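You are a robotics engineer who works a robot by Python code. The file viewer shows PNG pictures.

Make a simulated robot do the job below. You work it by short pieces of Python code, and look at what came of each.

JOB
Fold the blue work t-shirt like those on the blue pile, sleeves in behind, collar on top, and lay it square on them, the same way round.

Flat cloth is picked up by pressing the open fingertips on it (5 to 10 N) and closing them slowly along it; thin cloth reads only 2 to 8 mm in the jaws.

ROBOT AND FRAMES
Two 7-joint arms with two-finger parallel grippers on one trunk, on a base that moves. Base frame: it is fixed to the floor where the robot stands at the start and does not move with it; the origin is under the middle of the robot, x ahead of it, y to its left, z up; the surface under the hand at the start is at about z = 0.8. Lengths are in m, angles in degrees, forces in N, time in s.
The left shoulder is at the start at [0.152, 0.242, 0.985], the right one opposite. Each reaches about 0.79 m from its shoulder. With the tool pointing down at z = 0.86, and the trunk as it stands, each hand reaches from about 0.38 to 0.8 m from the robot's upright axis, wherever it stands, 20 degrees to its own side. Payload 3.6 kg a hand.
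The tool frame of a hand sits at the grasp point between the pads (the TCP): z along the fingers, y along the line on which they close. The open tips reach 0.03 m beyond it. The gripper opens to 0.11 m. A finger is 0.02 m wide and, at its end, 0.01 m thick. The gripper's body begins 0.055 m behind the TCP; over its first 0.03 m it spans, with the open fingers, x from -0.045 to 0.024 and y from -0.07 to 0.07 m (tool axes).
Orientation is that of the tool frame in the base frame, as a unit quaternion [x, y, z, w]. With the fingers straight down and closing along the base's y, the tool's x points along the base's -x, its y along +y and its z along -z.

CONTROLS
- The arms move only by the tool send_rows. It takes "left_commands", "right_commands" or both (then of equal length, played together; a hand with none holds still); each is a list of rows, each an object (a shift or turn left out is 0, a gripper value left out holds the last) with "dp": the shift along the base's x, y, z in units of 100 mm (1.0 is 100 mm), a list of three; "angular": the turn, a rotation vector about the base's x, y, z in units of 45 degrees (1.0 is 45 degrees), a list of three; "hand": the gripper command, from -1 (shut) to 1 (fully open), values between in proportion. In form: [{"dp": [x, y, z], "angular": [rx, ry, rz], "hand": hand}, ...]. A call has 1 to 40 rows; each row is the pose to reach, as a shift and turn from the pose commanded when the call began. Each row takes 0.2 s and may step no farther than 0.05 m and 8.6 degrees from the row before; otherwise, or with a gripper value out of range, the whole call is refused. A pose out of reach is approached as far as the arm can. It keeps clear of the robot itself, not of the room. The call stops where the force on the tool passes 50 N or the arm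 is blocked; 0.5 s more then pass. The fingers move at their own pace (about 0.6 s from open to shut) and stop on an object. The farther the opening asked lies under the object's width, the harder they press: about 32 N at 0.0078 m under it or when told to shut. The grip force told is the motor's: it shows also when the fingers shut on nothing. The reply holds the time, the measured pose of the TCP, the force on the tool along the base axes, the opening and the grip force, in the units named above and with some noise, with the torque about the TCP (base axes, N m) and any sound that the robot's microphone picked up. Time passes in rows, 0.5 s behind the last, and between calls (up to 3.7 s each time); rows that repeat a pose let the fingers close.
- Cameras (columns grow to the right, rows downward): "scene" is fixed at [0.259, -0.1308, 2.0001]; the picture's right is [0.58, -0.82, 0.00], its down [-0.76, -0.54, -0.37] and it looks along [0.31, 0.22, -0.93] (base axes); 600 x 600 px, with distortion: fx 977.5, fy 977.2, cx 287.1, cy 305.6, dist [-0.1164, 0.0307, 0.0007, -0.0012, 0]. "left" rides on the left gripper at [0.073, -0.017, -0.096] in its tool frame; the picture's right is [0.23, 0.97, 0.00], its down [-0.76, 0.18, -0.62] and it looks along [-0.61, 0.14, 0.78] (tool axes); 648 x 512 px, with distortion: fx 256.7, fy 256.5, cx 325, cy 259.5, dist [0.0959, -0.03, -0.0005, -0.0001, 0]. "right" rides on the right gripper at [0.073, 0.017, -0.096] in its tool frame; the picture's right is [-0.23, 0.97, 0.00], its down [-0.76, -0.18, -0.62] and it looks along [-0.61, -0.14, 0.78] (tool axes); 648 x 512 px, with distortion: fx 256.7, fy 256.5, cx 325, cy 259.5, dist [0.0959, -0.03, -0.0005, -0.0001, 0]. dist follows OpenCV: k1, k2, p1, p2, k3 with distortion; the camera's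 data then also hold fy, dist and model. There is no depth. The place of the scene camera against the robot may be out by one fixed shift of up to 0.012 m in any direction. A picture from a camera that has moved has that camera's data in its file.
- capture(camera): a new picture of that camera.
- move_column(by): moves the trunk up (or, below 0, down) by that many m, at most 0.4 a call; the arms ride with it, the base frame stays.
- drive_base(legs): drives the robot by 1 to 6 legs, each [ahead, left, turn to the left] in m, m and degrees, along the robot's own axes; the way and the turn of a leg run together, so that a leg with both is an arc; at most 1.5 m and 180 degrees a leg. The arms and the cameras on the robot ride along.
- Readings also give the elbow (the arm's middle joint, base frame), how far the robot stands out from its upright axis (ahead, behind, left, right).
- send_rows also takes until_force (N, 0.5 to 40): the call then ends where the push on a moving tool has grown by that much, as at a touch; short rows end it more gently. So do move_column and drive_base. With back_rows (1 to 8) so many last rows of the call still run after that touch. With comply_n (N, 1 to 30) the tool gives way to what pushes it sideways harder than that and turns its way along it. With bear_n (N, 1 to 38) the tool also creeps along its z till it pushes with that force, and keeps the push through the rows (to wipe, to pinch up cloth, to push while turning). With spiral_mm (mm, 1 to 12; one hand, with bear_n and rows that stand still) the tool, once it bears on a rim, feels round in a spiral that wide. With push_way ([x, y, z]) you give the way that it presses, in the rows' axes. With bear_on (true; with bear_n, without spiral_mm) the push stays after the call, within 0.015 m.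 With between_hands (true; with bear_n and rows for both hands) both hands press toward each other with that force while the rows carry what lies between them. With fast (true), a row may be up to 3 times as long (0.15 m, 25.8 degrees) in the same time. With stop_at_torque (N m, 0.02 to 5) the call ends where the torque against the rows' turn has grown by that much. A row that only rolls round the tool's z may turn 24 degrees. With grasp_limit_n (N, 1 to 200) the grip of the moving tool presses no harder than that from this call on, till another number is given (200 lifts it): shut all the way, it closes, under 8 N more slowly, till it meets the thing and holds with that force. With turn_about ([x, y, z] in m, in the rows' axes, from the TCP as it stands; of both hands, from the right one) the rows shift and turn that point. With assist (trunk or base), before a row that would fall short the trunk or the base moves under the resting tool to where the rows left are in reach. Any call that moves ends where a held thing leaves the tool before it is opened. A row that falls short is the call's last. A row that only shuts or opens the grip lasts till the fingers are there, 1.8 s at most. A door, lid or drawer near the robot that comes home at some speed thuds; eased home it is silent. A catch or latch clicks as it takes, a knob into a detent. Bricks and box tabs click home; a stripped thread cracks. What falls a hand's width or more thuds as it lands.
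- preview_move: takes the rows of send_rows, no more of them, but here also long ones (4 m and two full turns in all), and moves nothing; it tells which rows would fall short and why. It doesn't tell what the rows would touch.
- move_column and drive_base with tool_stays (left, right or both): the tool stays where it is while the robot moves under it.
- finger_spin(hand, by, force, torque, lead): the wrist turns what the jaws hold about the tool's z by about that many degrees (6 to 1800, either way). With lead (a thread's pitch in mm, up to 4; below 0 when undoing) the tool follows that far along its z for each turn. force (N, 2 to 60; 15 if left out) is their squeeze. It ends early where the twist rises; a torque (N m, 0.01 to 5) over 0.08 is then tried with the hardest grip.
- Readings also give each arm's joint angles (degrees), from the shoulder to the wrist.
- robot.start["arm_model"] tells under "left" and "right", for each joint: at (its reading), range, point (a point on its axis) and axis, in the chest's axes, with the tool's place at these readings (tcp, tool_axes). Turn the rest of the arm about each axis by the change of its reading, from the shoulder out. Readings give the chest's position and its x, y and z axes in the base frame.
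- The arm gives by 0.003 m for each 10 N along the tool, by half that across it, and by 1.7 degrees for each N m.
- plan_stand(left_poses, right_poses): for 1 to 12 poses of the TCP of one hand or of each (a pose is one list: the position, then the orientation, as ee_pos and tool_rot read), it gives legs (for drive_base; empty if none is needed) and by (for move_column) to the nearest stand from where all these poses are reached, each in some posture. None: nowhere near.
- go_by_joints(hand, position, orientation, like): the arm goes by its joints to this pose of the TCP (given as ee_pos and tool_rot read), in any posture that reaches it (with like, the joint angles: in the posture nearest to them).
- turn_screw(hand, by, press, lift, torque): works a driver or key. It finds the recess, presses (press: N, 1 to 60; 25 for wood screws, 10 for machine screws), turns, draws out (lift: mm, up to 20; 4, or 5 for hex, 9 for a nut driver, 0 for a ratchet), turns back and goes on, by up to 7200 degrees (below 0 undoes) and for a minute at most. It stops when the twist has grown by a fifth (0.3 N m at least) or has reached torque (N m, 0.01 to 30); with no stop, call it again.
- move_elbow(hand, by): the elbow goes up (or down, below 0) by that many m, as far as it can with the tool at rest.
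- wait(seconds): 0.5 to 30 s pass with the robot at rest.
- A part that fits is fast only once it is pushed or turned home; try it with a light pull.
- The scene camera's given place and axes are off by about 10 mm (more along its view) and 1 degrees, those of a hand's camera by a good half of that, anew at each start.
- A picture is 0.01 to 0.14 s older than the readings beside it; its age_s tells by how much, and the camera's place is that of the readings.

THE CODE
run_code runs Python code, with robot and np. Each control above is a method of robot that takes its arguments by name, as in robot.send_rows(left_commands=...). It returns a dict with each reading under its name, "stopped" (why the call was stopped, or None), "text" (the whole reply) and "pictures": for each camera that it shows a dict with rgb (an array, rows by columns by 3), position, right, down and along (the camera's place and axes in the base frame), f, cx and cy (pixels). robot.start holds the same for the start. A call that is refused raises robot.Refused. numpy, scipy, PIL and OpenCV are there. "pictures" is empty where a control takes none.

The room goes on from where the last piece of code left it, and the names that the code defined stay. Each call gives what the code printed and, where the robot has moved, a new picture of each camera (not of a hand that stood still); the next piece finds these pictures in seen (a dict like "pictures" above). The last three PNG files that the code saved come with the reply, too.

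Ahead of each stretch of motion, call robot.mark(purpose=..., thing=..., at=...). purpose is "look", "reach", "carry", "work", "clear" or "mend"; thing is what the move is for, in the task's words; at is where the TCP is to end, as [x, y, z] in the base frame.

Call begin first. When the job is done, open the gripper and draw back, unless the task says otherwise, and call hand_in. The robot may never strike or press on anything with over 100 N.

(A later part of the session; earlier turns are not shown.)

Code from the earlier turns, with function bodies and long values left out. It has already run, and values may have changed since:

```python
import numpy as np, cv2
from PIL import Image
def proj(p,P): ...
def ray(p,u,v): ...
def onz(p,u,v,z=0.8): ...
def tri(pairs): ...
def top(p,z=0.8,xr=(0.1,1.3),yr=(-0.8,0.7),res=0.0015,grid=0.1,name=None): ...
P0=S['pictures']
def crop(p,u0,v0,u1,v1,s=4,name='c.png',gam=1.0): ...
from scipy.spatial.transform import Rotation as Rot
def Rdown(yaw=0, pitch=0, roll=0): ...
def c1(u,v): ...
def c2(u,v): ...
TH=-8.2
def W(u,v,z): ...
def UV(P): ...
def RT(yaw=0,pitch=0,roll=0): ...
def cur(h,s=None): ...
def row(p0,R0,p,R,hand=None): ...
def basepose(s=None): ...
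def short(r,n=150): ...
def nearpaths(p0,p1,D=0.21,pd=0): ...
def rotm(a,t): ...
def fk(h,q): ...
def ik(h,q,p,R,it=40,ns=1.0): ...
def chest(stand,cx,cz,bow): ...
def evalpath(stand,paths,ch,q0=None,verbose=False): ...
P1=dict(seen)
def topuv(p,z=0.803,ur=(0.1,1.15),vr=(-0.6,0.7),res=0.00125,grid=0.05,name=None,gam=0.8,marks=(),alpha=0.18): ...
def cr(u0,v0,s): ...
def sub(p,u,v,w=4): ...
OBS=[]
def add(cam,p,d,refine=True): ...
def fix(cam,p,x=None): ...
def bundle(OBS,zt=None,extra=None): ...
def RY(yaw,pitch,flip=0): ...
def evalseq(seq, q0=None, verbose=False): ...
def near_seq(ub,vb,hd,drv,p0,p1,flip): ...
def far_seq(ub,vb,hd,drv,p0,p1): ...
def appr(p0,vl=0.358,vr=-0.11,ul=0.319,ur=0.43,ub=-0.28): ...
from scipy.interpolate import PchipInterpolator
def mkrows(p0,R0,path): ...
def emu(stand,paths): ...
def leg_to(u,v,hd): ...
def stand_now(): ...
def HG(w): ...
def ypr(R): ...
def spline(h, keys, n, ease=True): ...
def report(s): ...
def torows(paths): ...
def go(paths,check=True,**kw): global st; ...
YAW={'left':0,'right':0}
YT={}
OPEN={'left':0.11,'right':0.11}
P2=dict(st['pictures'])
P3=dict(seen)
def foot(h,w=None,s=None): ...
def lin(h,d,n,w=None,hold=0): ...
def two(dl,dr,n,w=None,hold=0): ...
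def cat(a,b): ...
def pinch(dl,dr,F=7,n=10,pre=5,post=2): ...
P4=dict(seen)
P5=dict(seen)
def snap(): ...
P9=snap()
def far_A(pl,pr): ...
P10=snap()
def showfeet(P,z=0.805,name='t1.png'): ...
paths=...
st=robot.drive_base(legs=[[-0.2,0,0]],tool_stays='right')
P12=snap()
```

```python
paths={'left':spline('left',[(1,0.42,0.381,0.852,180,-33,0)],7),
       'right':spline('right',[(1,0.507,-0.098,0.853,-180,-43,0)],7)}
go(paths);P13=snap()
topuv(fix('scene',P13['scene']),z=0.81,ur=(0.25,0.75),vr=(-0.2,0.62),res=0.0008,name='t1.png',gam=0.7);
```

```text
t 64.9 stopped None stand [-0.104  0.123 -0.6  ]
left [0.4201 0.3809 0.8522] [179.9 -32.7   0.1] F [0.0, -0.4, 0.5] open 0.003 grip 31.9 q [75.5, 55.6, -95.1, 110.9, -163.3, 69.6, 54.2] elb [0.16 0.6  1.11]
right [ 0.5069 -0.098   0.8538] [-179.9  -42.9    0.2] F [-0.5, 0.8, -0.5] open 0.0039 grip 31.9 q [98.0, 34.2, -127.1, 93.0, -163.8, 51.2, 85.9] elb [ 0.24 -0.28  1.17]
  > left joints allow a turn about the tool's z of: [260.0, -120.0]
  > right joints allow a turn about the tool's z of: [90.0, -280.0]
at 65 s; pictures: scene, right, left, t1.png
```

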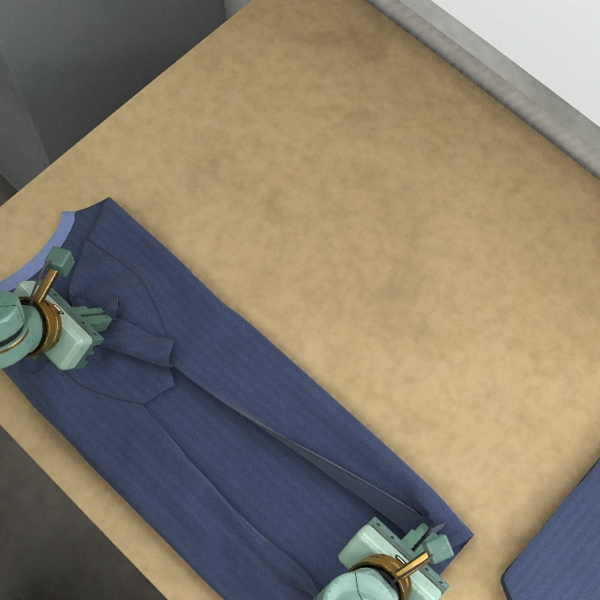

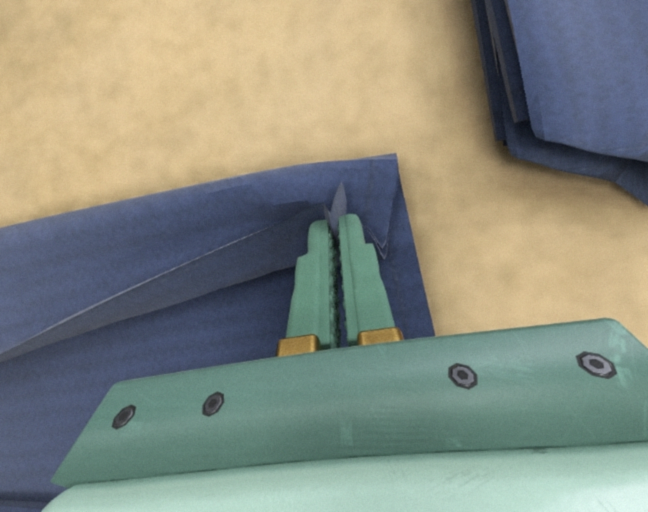

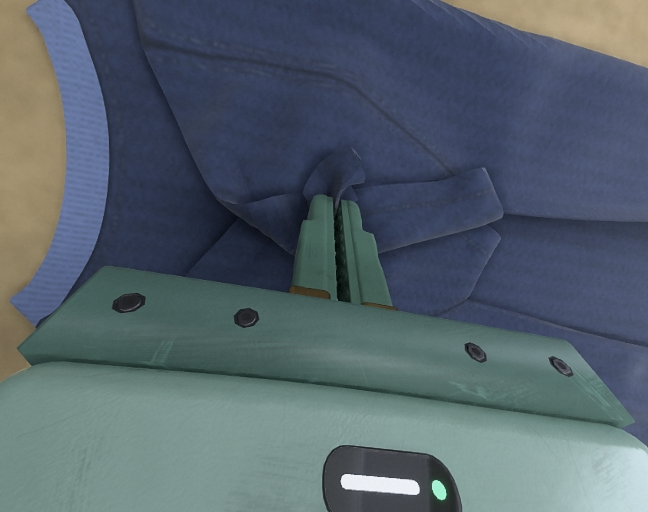

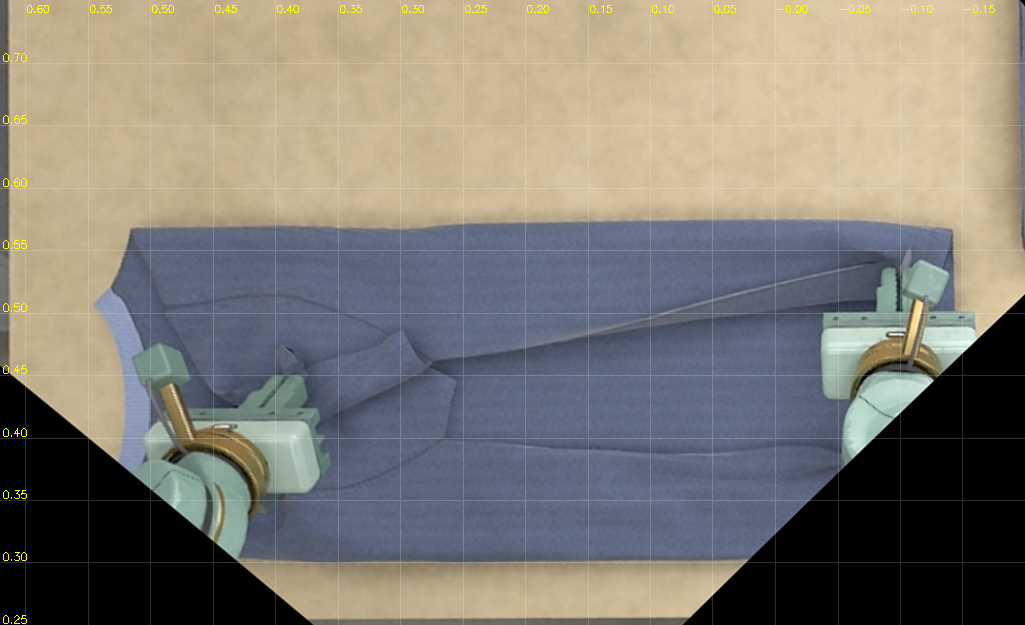

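```python
robot.mark(purpose='clear',thing='far flap of the t-shirt',at=list(W(0.36,0.381,0.9)))
pl,Rl=cur('left');pr,Rr=cur('right')
OPEN.update(left=0.013,right=0.013)
a_={'left':[(pl,Rl,HG(0.013))]*3,'right':[(pr,Rr,HG(0.013))]*3}
b_={'left':spline('left',[(0.6,0.372,0.381,0.862,180,-22,0.016),(1,0.352,0.381,0.89,180,-14,0.04)],10),
    'right':spline('right',[(0.6,0.46,-0.102,0.863,-180,-32,0.016),(1,0.44,-0.104,0.89,-180,-24,0.04)],10)}
go(cat(a_,b_));P14=snap()
topuv(fix('scene',P14['scene']),z=0.81,ur=(0.25,0.75),vr=(-0.2,0.62),res=0.0008,name='t1.png',gam=0.7);
```

```text
t 68.6 stopped None stand [-0.104  0.122 -0.6  ]
left [0.3513 0.3806 0.8901] [-179.8  -14.2    0. ] F [-0.2, 0.0, 0.1] open 0.0398 grip 0.1 q [83.6, 59.7, -94.6, 119.7, -143.4, 86.2, 40.7] elb [0.15 0.62 1.14]
right [ 0.4399 -0.1033  0.8897] [-179.9  -24.    -0.2] F [-0.2, 0.4, -0.3] open 0.04 grip 0.1 q [108.4, 40.0, -127.1, 104.1, -132.8, 57.9, 61.8] elb [ 0.22 -0.31  1.21]
  > left joints allow a turn about the tool's z of: [240.0, -150.0]
  > right joints allow a turn about the tool's z of: [140.0, -250.0]
at 69 s; pictures: scene, right, left, t1.png
```

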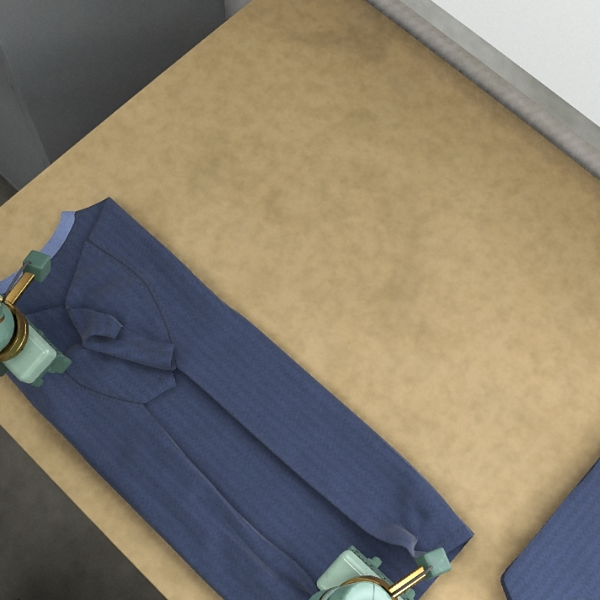

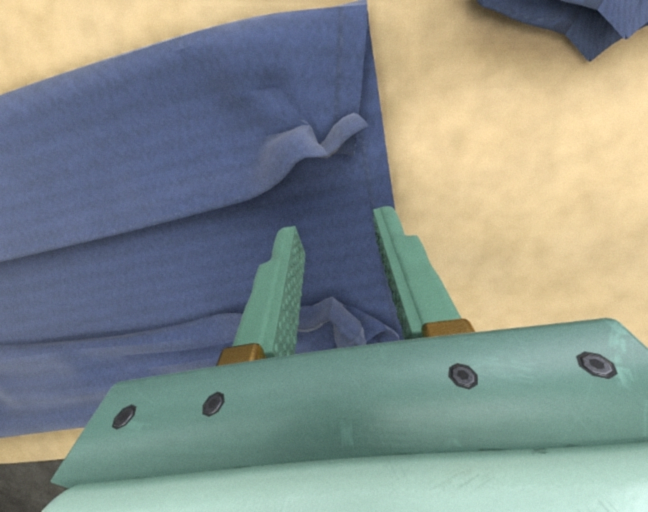

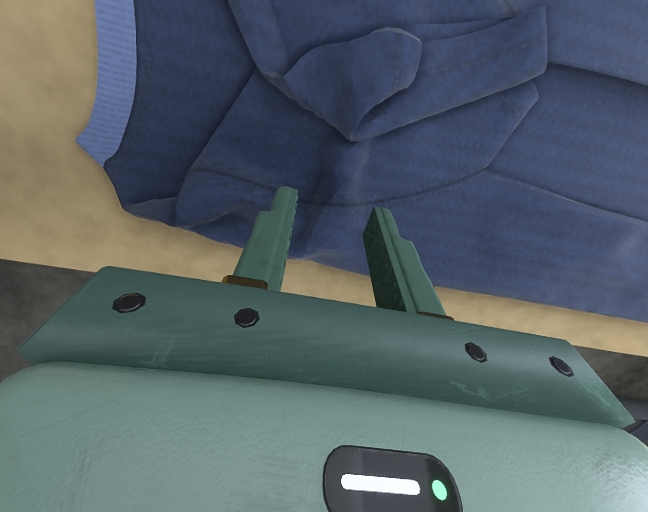

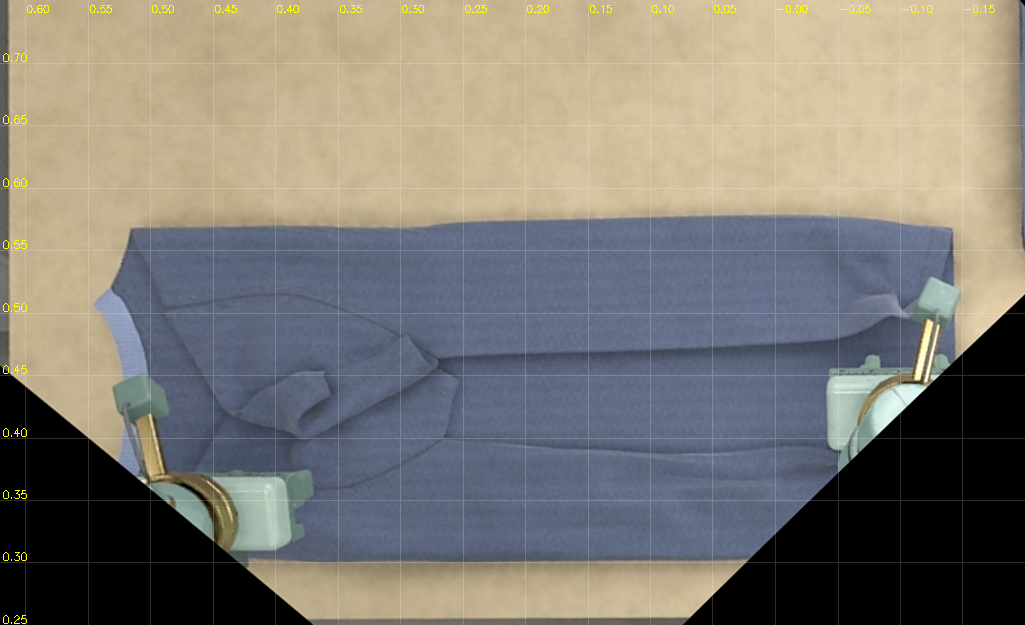

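```python
crop(P14['left'],240,0,570,200,3,'c1.png',0.6)
crop(P14['scene'],40,270,200,410,6,'c2.png',0.6)
crop(P14['right'],230,80,430,370,4,'c3.png',0.7)
```

```text
at 69 s; pictures: c1.png, c2.png, c3.png
```

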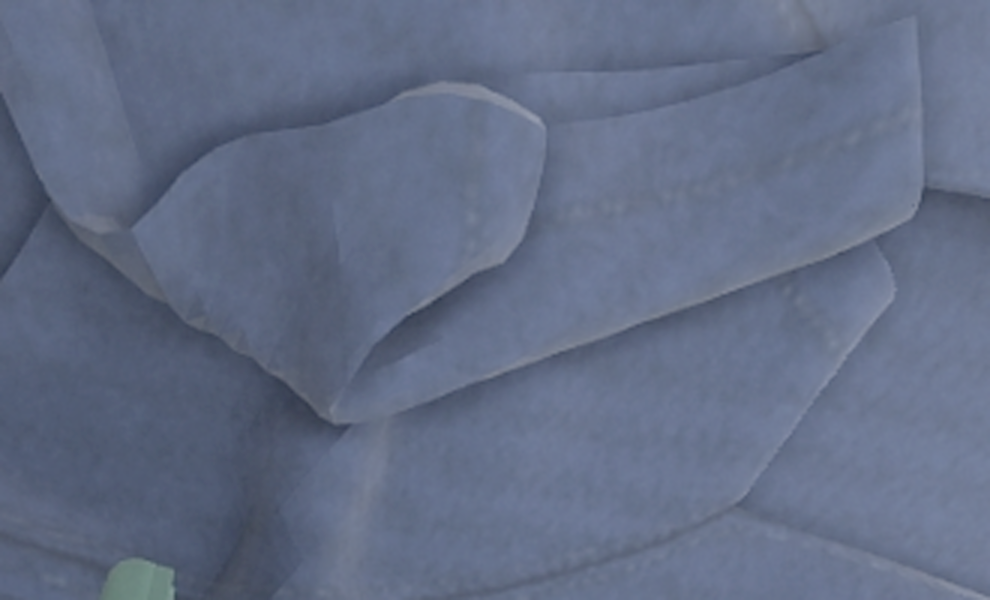

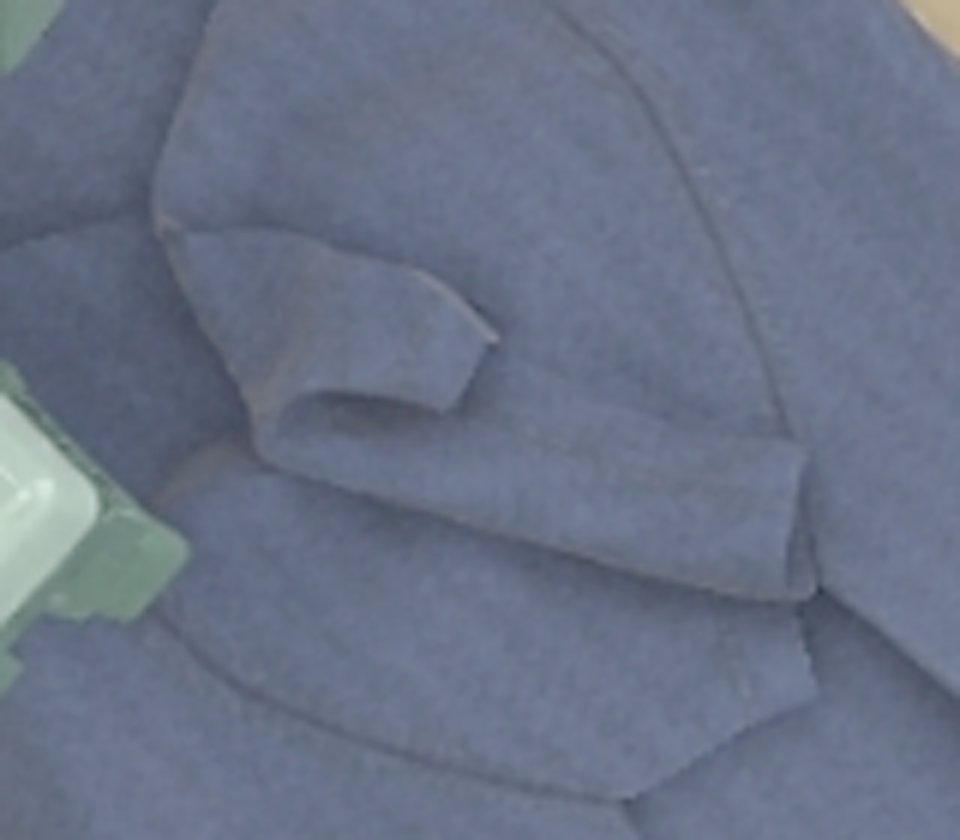

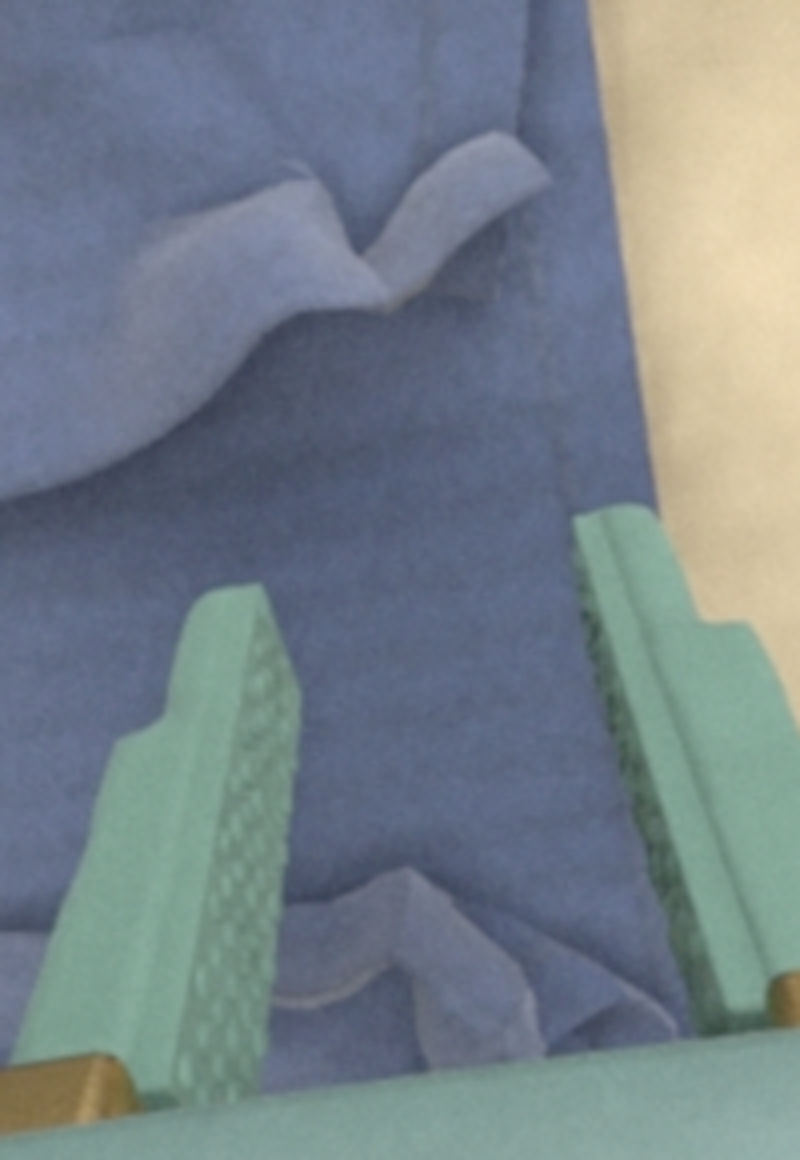

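```python
add('left',P3['left'],dict(armpit_n=(467,125),cuffl_n=(472,195),cuffu_n=(283,270)))
add('scene',P4['scene'],dict(b_hem_f=(536,465),b_armpit_f=(297,255),b_cuffl_f=(330,242),b_cuffu_f=(300,145),b_col_f=(59,213)))
add('left',P9['left'],dict(b_armpit_f=(472,19),b_col_f=(152,162)))
add('left',P10['left'],dict(b_cuffu_f=(312,110),b_cuffl_f=(461,267)))
add('right',P10['right'],dict(b_hem_f=(380,152)))
add('right',P9['right'],dict(p_colL=(518,96),p_lL=(503,97)),False)
add('right',P3['right'],dict(p_lL=(577,43)),False)
add('right',P14['right'],dict(p_lL=(591,60)),False)
add('left',P5['left'],dict(tc=(68,188)))
PT=bundle(OBS)
for k,v in PT.items(): print(k,UV(v))
a=cr(240,0,3);b=cr(40,270,6);l=fix('left',P14['left']);s=fix('scene',P14['scene'])
for n,p,q in [('tip',(545,127),(497,340)),('tip2',(503,262),(443,410)),('root',(337,420),(262,460)),('root2',(133,230),(160,222)),('cuffl',(915,17),(805,452)),('armpit',(740,503),(625,800))]:
    X,e=tri([(l,*a(*p)),(s,*b(*q))]);print(n,UV(X),e)
a=cr(280,210,8);b=cr(230,80,4);r9=fix('right',P9['right']);r14=fix('right',P14['right'])
for n,p,q in [('apex',(490,288),(408,868)),('side',(635,420),(528,1000)),('right',(790,440),(675,1030))]:
    X,e=tri([(r9,*a(*p)),(r14,*b(*q))]);print(n,UV(X),e)
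for n,p in [('eartip',(570,555)),('corner',(800,598)),('notch',(672,577))]: print(n,[UV(onz(r9,*a(*p),z)) for z in (0.81,0.825)])
```

```text
far left cuffu_n (283, 270) (280.0883483886719, 270.4353332519531)
far left b_armpit_f (472, 19) (469.2257995605469, 17.531967163085938)
scene [ 0.0038  0.0131 -0.0024] [ 0.3108  0.1752 -0.5171]
left [ 0.0015  0.0023 -0.0013] [-0.4184 -0.5653  0.1279]
right [-0.0031 -0.0048  0.0045] [ 0.2858 -0.3441 -0.0644]
z 0.7989908722932629 rms 0.7369152118499745
armpit_f [0.9137 0.2653 0.7989]
armpit_n [0.4106 0.2639 0.7987]
b_armpit_f [0.6896 0.2727 0.7991]
b_col_f [0.5069 0.5559 0.7984]
b_cuffl_f [0.7365 0.2553 0.7984]
b_cuffu_f [0.8185 0.3924 0.7986]
b_hem_f [ 0.6869 -0.1439  0.7996]
col_f [0.7403 0.5558 0.799 ]
col_n [0.5862 0.556  0.799 ]
cuffl_f [0.9602 0.2461 0.7991]
cuffl_n [0.3651 0.2439 0.7999]
cuffu_f [1.0447 0.3799 0.7988]
cuffu_n [0.2815 0.3766 0.7992]
hem_f [ 0.9107 -0.1516  0.799 ]
hem_n [ 0.4154 -0.154   0.7994]
p_colL [ 0.5127 -0.2669  0.8186]
p_colR [ 0.5192 -0.4108  0.8241]
p_lL [ 0.511  -0.2642  0.8007]
p_lR [ 0.5085 -0.4086  0.8048]
p_shL [ 0.5525 -0.2012  0.8244]
p_shR [ 0.5565 -0.4718  0.8373]
p_w [ 0.7443 -0.2547  0.8354]
tc [0.2555 0.6218 0.7958]
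tip [0.4489 0.3504 0.8388] [array([ 0.3, -1.8]), array([-0.3,  0.4])]
tip2 [0.4312 0.349  0.8338] [array([ 0.2, -0.8]), array([-0.2,  0.2])]
root [0.3991 0.3711 0.8266] [array([-0.9,  2.1]), array([ 0.8, -0.6])]
root2 [0.4154 0.4119 0.8629] [array([-0.3,  3.2]), array([ 0.6, -0.7])]
cuffl [0.4798 0.2897 0.8254] [array([ 0.2, -0.7]), array([-0.1,  0.2])]
armpit [0.4028 0.2671 0.8058] [array([ 0.1, -0.1]), array([-0.,  0.])]
apex [ 0.4005 -0.0903  0.8264] [array([ 0.2, -0.1]), array([-0.3,  0.2])]
side [ 0.3761 -0.1081  0.835 ] [array([-0.1,  0. ]), array([ 0.2, -0. ])]
right [ 0.3683 -0.1316  0.8373] [array([ 0.2, -0. ]), array([-0.4,  0. ])]
eartip [array([ 0.3272, -0.0912,  0.81  ]), array([ 0.3409, -0.0924,  0.825 ])]
corner [array([ 0.3069, -0.1308,  0.81  ]), array([ 0.3217, -0.1299,  0.825 ])]
notch [array([ 0.3175, -0.1085,  0.81  ]), array([ 0.3317, -0.1088,  0.825 ])]
at 69 s; pictures: none, as the robot has not moved
```

```python
robot.mark(purpose='mend',thing='turned-up cuff and hem corner of the far flap',at=list(W(0.345,0.372,0.88)))
paths={'left':spline('left',[(0.25,0.46,0.36,0.895,180,0,0.022),(0.4,0.497,0.354,0.865,180,0,0.022),(0.48,0.49,0.354,0.842,180,0,0.022),(0.88,0.36,0.366,0.841,180,0,0.022),(1,0.335,0.372,0.885,180,0,0.022)],26,False),
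       'right':spline('right',[(0.25,0.52,-0.104,0.892,-180,-8,0.022),(0.4,0.545,-0.104,0.868,-180,-5,0.022),(0.5,0.537,-0.104,0.851,-180,-5,0.022),(0.8,0.462,-0.112,0.846,-180,-5,0.022),(1,0.40,-0.10,0.905,-180,-5,0.022)],26,False)}
go(paths);P15=snap()
topuv(fix('scene',P15['scene']),z=0.81,ur=(0.25,0.75),vr=(-0.2,0.62),res=0.0008,name='t1.png',gam=0.7);
```

```text
t 74.4 stopped None stand [-0.104  0.122 -0.6  ]
left [0.3358 0.3726 0.8847] [-179.9   -0.2    0.1] F [0.2, -0.2, -0.2] open 0.023 grip 0.1 q [86.4, 55.2, -96.5, 113.0, -130.7, 92.7, 32.4] elb [0.17 0.6  1.14]
right [ 0.4007 -0.1001  0.9048] [-179.9   -4.8    0.3] F [-0.4, 0.0, -0.3] open 0.0221 grip 0.1 q [112.4, 37.7, -127.0, 100.6, -107.0, 68.3, 40.8] elb [ 0.22 -0.29  1.23]
  > left joints allow a turn about the tool's z of: [220.0, -160.0]
  > right joints allow a turn about the tool's z of: [140.0, -210.0]
at 74 s; pictures: scene, right, left, t1.png
```

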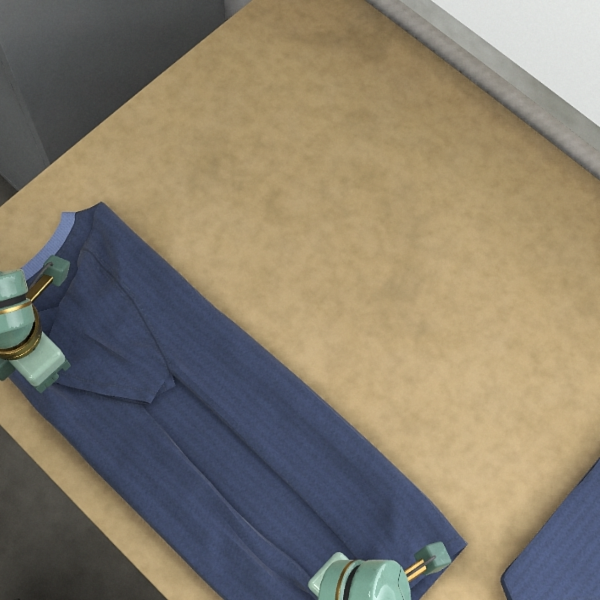

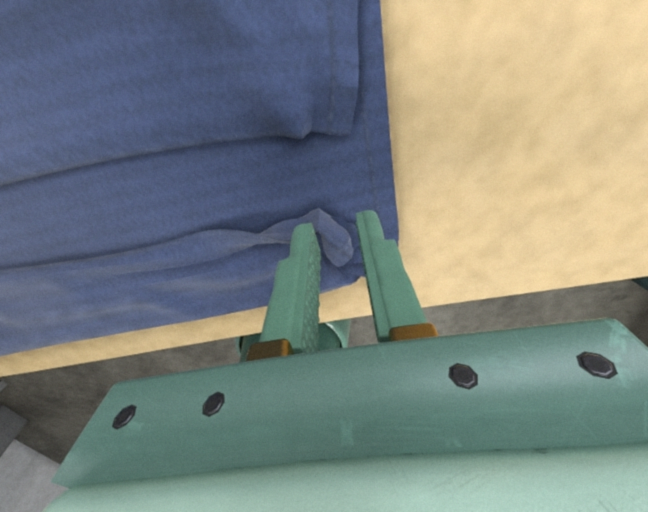

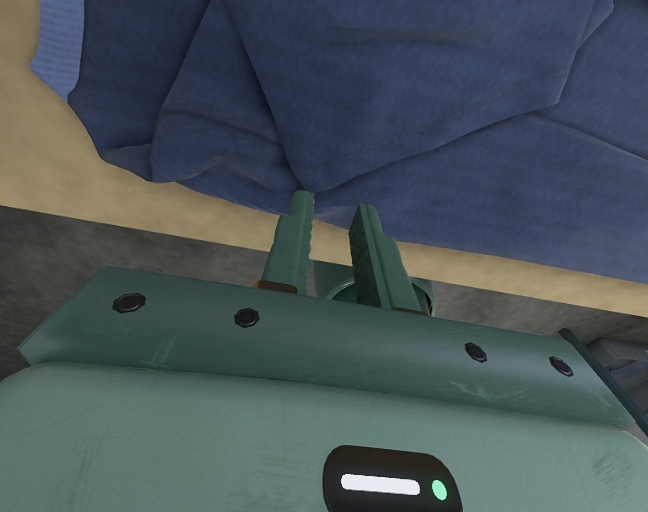

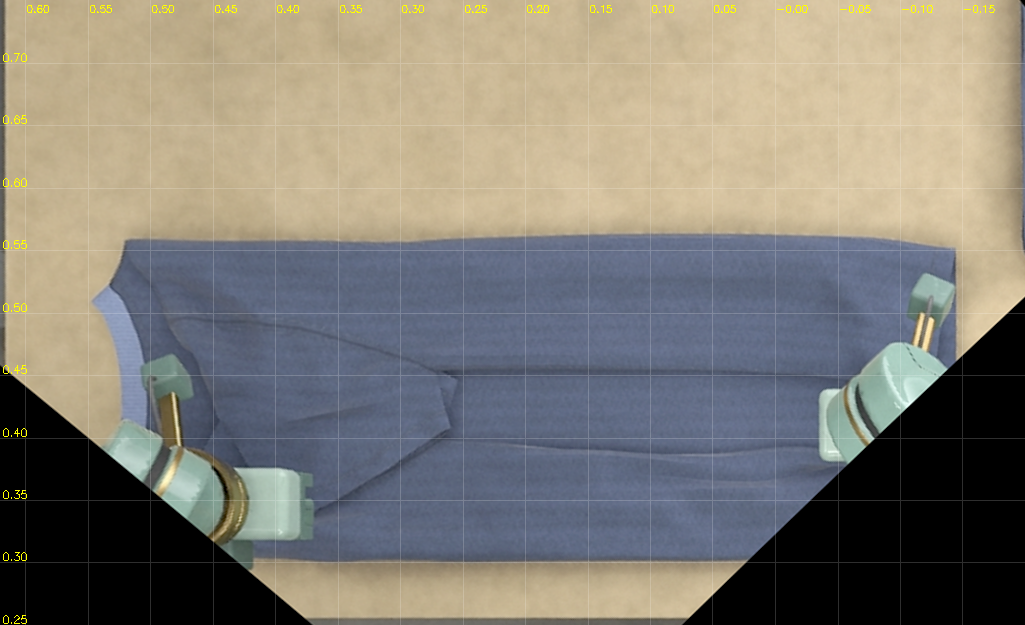

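```python
crop(P15['right'],230,170,430,320,5,'c1.png',0.7)
topuv(fix('right',P15['right']),z=0.82,ur=(0.26,0.52),vr=(-0.2,0.04),res=0.0003,grid=0.02,name='t1.png',gam=0.7);
topuv(fix('left',P15['left']),z=0.808,ur=(0.24,0.46),vr=(0.2,0.6),res=0.0004,grid=0.02,name='t2.png',gam=0.6);
```

```text
at 74 s; pictures: c1.png, t1.png, t2.png
```

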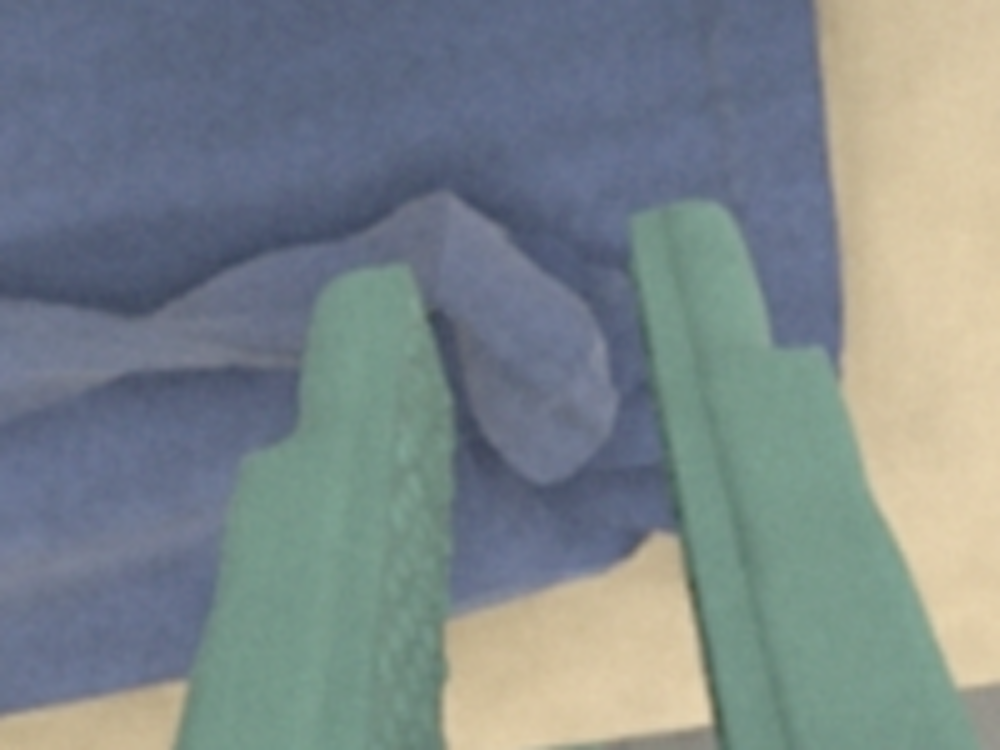

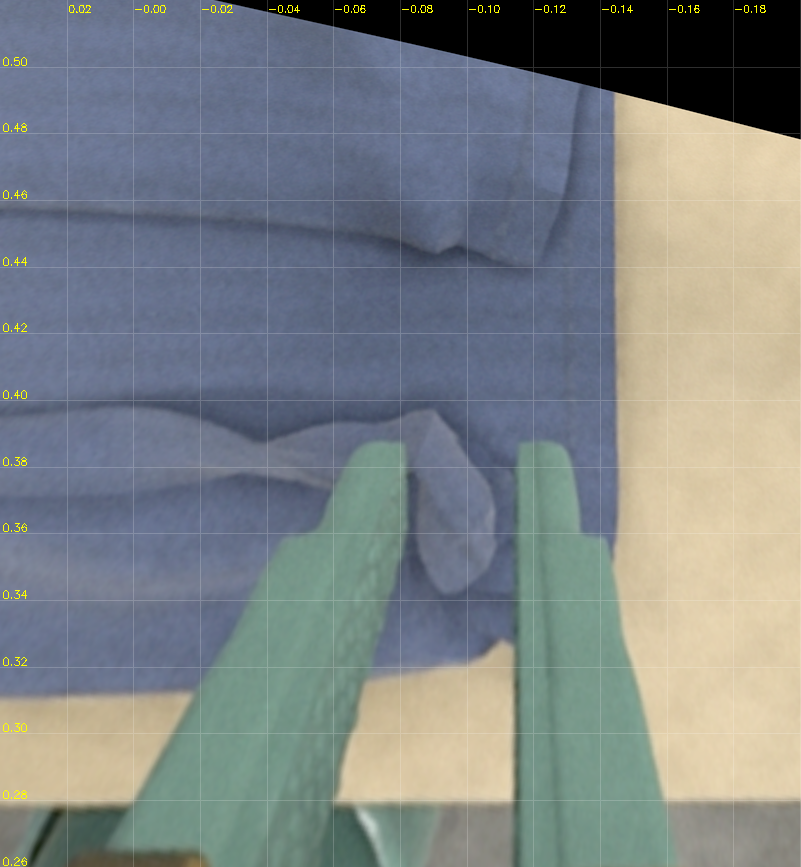

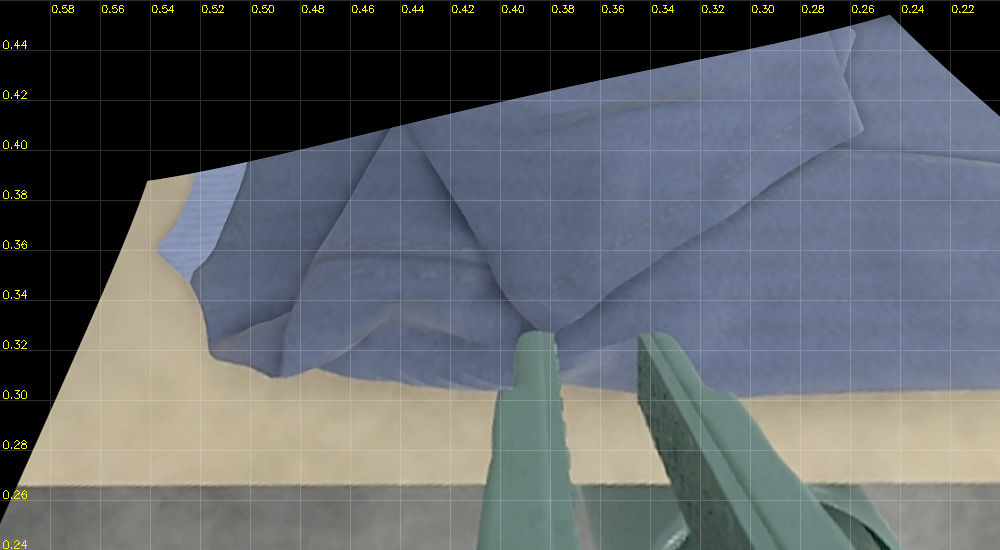

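```python
a=cr(280,210,8);b=cr(230,170,5);r15=fix('right',P15['right'])
print('eartip',UV(tri([(r9,*a(570,555)),(r15,*b(545,485))])[0]))
def spline(h,keys,n,ease=True):
    # keys: (time 0..1,u,v,z,yaw,pitch,opening[,roll])
    p0,R0=cur(h);y=ypr(R0);y[0]+=360*np.round((YAW[h]-y[0])/360)
    K=np.array([[0,*UV(p0),y[0],y[1],OPEN[h],y[2]]]+[list(k)+[0]*(8-len(k)) for k in keys],float)
    f=PchipInterpolator(K[:,0],K[:,1:]);t=np.arange(1,n+1)/n
    if ease: t=0.6*t+0.4*(3*t**2-2*t**3)
    YT[h]=K[-1,4]
    return [(W(*x[:3]),RT(x[3],x[4],x[6]),HG(x[5])) for x in f(t)]
def half_paths(drv,roll):
    out={}
    for h,u in (('left',0.33),('right',0.53)):
        out[h]=[(W(u,-0.11,0.93),RT(180,0)),(W(u,-0.115,0.83),RT(180,0)),(W(u,0.0,0.945),RT(180,0,15)),(W(u,0.47-drv,0.85),RT(180,0,roll)),(W(u,0.52-drv,0.89),RT(180,0,10)),(W(u,0.49-drv,0.835),RT(180,0,0))]
    return out
for stand in [(0.0,0.05,0),(0.0,0.1,0),(0,0.0,20),(0,0.05,20),(-0.04,0.0,20),(0.0,-0.05,35),(-0.04,-0.05,35),(0,0,35)]:
    for drv in (0.33,0.4):
        print(stand,drv,short(emu(stand,half_paths(drv,42)),90))
```

```text
eartip [ 0.3565 -0.0949  0.8417]
(0.0, 0.05, 0) 0.33 [('l', 'None'), ('r', 'row 4, 5, 6 (row 4: joint 2 at its end (1 is at the shoulder); short by 0.081 m and 13.0 d')]
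(0.0, 0.05, 0) 0.4 [('l', 'None'), ('r', 'row 4, 5 (row 4: joint 2 at its end (1 is at the shoulder); short by 0.033 m and 8.0 degre')]
(0.0, 0.1, 0) 0.33 [('l', 'row 1, 2 (row 1: joint 2 at its end (1 is at the shoulder); short by 0.012 m and 0.0 degre'), ('r', 'row 4, 5 (row 4: joint 2 at its end (1 is at the shoulder); short by 0.048 m and 8.0 degre')]
(0.0, 0.1, 0) 0.4 [('l', 'row 1, 2 (row 1: joint 2 at its end (1 is at the shoulder); short by 0.012 m and 0.0 degre'), ('r', 'None')]
(0, 0.0, 20) 0.33 [('l', 'row 1, 2 (row 1: joint 2 at its end (1 is at the shoulder); short by 0.025 m and 1.0 degre'), ('r', 'row 4, 5 (row 4: joint 2 at its end (1 is at the shoulder); short by 0.025 m and 4.0 degre')]
(0, 0.0, 20) 0.4 [('l', 'row 1, 2 (row 1: joint 2 at its end (1 is at the shoulder); short by 0.025 m and 1.0 degre'), ('r', 'None')]
(0, 0.05, 20) 0.33 [('l', 'row 1, 2, 3 (row 1: joint 2 at its end (1 is at the shoulder); short by 0.075 m and 3.0 de'), ('r', 'None')]
(0, 0.05, 20) 0.4 [('l', 'row 1, 2, 3 (row 1: joint 2 at its end (1 is at the shoulder); short by 0.075 m and 3.0 de'), ('r', 'None')]
(-0.04, 0.0, 20) 0.33 [('l', 'row 1, 2 (row 1: joint 2 at its end (1 is at the shoulder); short by 0.034 m and 1.0 degre'), ('r', 'row 4, 5 (row 4: the arm is stretched; short by 0.049 m and 8.0 degrees; another posture o')]
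(-0.04, 0.0, 20) 0.4 [('l', 'row 1, 2 (row 1: joint 2 at its end (1 is at the shoulder); short by 0.034 m and 1.0 degre'), ('r', 'row 4 (row 4: the arm is stretched; short by 0.005 m and 1.0 degrees; another posture of t')]
(0.0, -0.05, 35) 0.33 [('l', 'row 1, 2, 3 (row 1: joint 2 at its end (1 is at the shoulder); short by 0.055 m and 3.0 de'), ('r', 'row 4 (row 4: the arm is stretched; short by 0.004 m and 1.0 degrees; another posture of t')]
(0.0, -0.05, 35) 0.4 [('l', 'row 1, 2, 3 (row 1: joint 2 at its end (1 is at the shoulder); short by 0.055 m and 3.0 de'), ('r', 'None')]
(-0.04, -0.05, 35) 0.33 [('l', 'row 1, 2, 3 (row 1: joint 2 at its end (1 is at the shoulder); short by 0.071 m and 4.0 de'), ('r', 'row 4, 5 (row 4: the arm is stretched; short by 0.025 m and 4.0 degrees; another posture o')]
(-0.04, -0.05, 35) 0.4 [('l', 'row 1, 2, 3 (row 1: joint 2 at its end (1 is at the shoulder); short by 0.071 m and 4.0 de'), ('r', 'None')]
(0, 0, 35) 0.33 [('l', 'row 1, 2, 3 (row 1: joint 2 at its end (1 is at the shoulder); short by 0.103 m and 6.0 de'), ('r', 'None')]
(0, 0, 35) 0.4 [('l', 'row 1, 2, 3 (row 1: joint 2 at its end (1 is at the shoulder); short by 0.103 m and 6.0 de'), ('r', 'None')]
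at 74 s; pictures: scene
```

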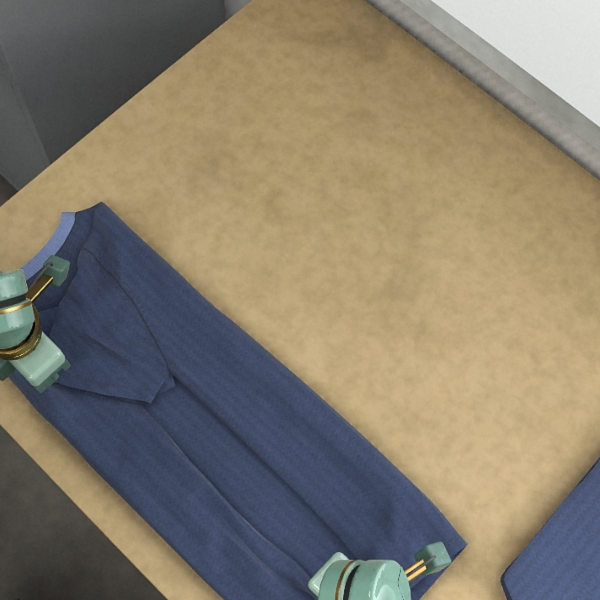

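```python
def Tb(stand): return W(stand[0],stand[1],0),Rot.from_euler('z',TH+stand[2],degrees=True)
def xf(Sa,Sb,P,R):
    # pose that rides along when the base goes from Sa to Sb
    pa,Ra=Tb(Sa);pb,Rb=Tb(Sb);Rx=Rb*Ra.inv();return pb+Rx.apply(P-pa),Rx*R
def stand_after(S0,c0,c1,turn):
    # stand that carries point c0 (u,v) to c1 with the given turn
    d=np.array(S0[:2])-c0;t=np.radians(turn);d=np.array([d[0]*np.cos(t)-d[1]*np.sin(t),d[0]*np.sin(t)+d[1]*np.cos(t)])
    return (*(c1+d),S0[2]+turn)
def half2(S0,turn,roll,v1=-0.05,v2=0.31):
    uc=0.43;S1=stand_after(S0,np.array([uc,v1]),np.array([uc,v2]),turn);out={}
    for h,u in (('left',0.33),('right',0.53)):
        t=np.radians(-turn/2)
        out[h]=[(W(u,-0.11,0.93),RT(180,0)),(W(u,-0.115,0.83),RT(180,0)),(W(uc+(u-uc)*np.cos(t),v1+(u-uc)*np.sin(t),0.96),RT(180-turn/2,0,5))]
        out[h]+=[xf(S1,S0,*w) for w in [(W(u,0.47,0.85),RT(180,0,roll)),(W(u,0.51,0.89),RT(180,0,10)),(W(u,0.49,0.835),RT(180,0,0))]]
    return S1,out
for S0 in [(0.0,0.08,0),(0.03,0.08,0),(0.03,0.12,-10),(0.03,0.03,10),(0.06,0.08,0)]:
    for turn in (0,16):
      for roll in (30,42):
        S1,pa=half2(S0,turn,roll);print(S0,np.round(S1,2),roll,short(emu(S0,pa),80))
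```

```text
(0.0, 0.08, 0) [0.   0.44 0.  ] 30 [('l', 'None'), ('r', 'row 4 (row 4: joint 2 at its end (1 is at the shoulder); short by 0.017 m and 2.')]
(0.0, 0.08, 0) [0.   0.44 0.  ] 42 [('l', 'None'), ('r', 'row 4, 5 (row 4: joint 2 at its end (1 is at the shoulder); short by 0.037 m and')]
(0.0, 0.08, 0) [-0.02  0.32 16.  ] 30 [('l', 'None'), ('r', 'row 4, 5 (row 4: joint 2 at its end (1 is at the shoulder); short by 0.035 m and')]
(0.0, 0.08, 0) [-0.02  0.32 16.  ] 42 [('l', 'None'), ('r', 'row 4, 5 (row 4: joint 2 at its end (1 is at the shoulder); short by 0.055 m and')]
(0.03, 0.08, 0) [0.03 0.44 0.  ] 30 [('l', 'None'), ('r', 'None')]
(0.03, 0.08, 0) [0.03 0.44 0.  ] 42 [('l', 'None'), ('r', 'row 4, 5 (row 4: joint 2 at its end (1 is at the shoulder); short by 0.024 m and')]
(0.03, 0.08, 0) [ 0.01  0.32 16.  ] 30 [('l', 'None'), ('r', 'row 4, 5 (row 4: joint 2 at its end (1 is at the shoulder); short by 0.014 m and')]
(0.03, 0.08, 0) [ 0.01  0.32 16.  ] 42 [('l', 'None'), ('r', 'row 4, 5 (row 4: joint 2 at its end (1 is at the shoulder); short by 0.035 m and')]
(0.03, 0.12, -10) [  0.03   0.48 -10.  ] 30 [('l', 'None'), ('r', 'row 4, 5 (row 4: joint 2 at its end (1 is at the shoulder); short by 0.02 m and ')]
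(0.03, 0.12, -10) [  0.03   0.48 -10.  ] 42 [('l', 'None'), ('r', 'row 4, 5 (row 4: joint 2 at its end (1 is at the shoulder); short by 0.044 m and')]
(0.03, 0.12, -10) [-0.    0.36  6.  ] 30 [('l', 'None'), ('r', 'row 4, 5 (row 4: joint 2 at its end (1 is at the shoulder); short by 0.037 m and')]
(0.03, 0.12, -10) [-0.    0.36  6.  ] 42 [('l', 'None'), ('r', 'row 4, 5 (row 4: joint 2 at its end (1 is at the shoulder); short by 0.058 m and')]
(0.03, 0.03, 10) [ 0.03  0.39 10.  ] 30 [('l', 'None'), ('r', 'None')]
(0.03, 0.03, 10) [ 0.03  0.39 10.  ] 42 [('l', 'None'), ('r', 'row 4 (row 4: joint 2 at its end (1 is at the shoulder); short by 0.014 m and 3.')]
(0.03, 0.03, 10) [ 0.02  0.28 26.  ] 30 [('l', 'None'), ('r', 'None')]
(0.03, 0.03, 10) [ 0.02  0.28 26.  ] 42 [('l', 'None'), ('r', 'row 4, 5 (row 4: joint 2 at its end (1 is at the shoulder); short by 0.024 m and')]
(0.06, 0.08, 0) [0.06 0.44 0.  ] 30 [('l', 'None'), ('r', 'None')]
(0.06, 0.08, 0) [0.06 0.44 0.  ] 42 [('l', 'None'), ('r', 'row 4 (row 4: joint 2, 5 at its end (1 is at the shoulder); short by 0.008 m and')]
(0.06, 0.08, 0) [ 0.04  0.33 16.  ] 30 [('l', 'None'), ('r', 'None')]
(0.06, 0.08, 0) [ 0.04  0.33 16.  ] 42 [('l', 'None'), ('r', 'row 4, 5 (row 4: joint 2 at its end (1 is at the shoulder); short by 0.021 m and')]
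at 74 s; pictures: scene
```

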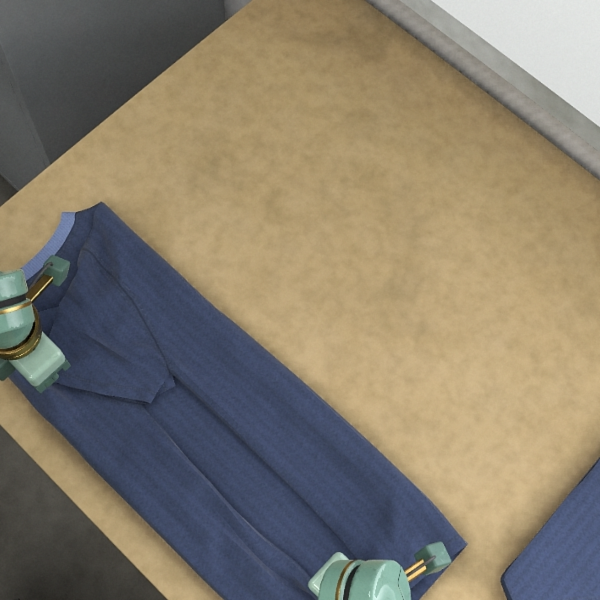

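```python
print(P2.keys())
crop(P0['left'],240,0,648,220,3,'c1.png',0.5)
crop(P1['left'],240,0,648,220,3,'c2.png',0.5)
ims=[topuv(fix('left',P[ 'left']),z=0.0,ur=(-0.4,0.7),vr=(-0.3,1.1),res=0.003,grid=0.1,gam=0.5) for P in (P0,P1)]+[topuv(fix('scene',P15['scene']),z=0.0,ur=(-0.4,0.7),vr=(-0.3,1.1),res=0.003,grid=0.1,gam=0.5),topuv(fix('scene',P9['scene']),z=0.0,ur=(-0.4,0.7),vr=(-0.3,1.1),res=0.003,grid=0.1,gam=0.5)]
Image.fromarray(np.vstack([np.hstack(ims[:2]),np.hstack(ims[2:])])).save('t1.png')
```

```text
dict_keys([])
at 74 s; pictures: c1.png, c2.png, t1.png
```

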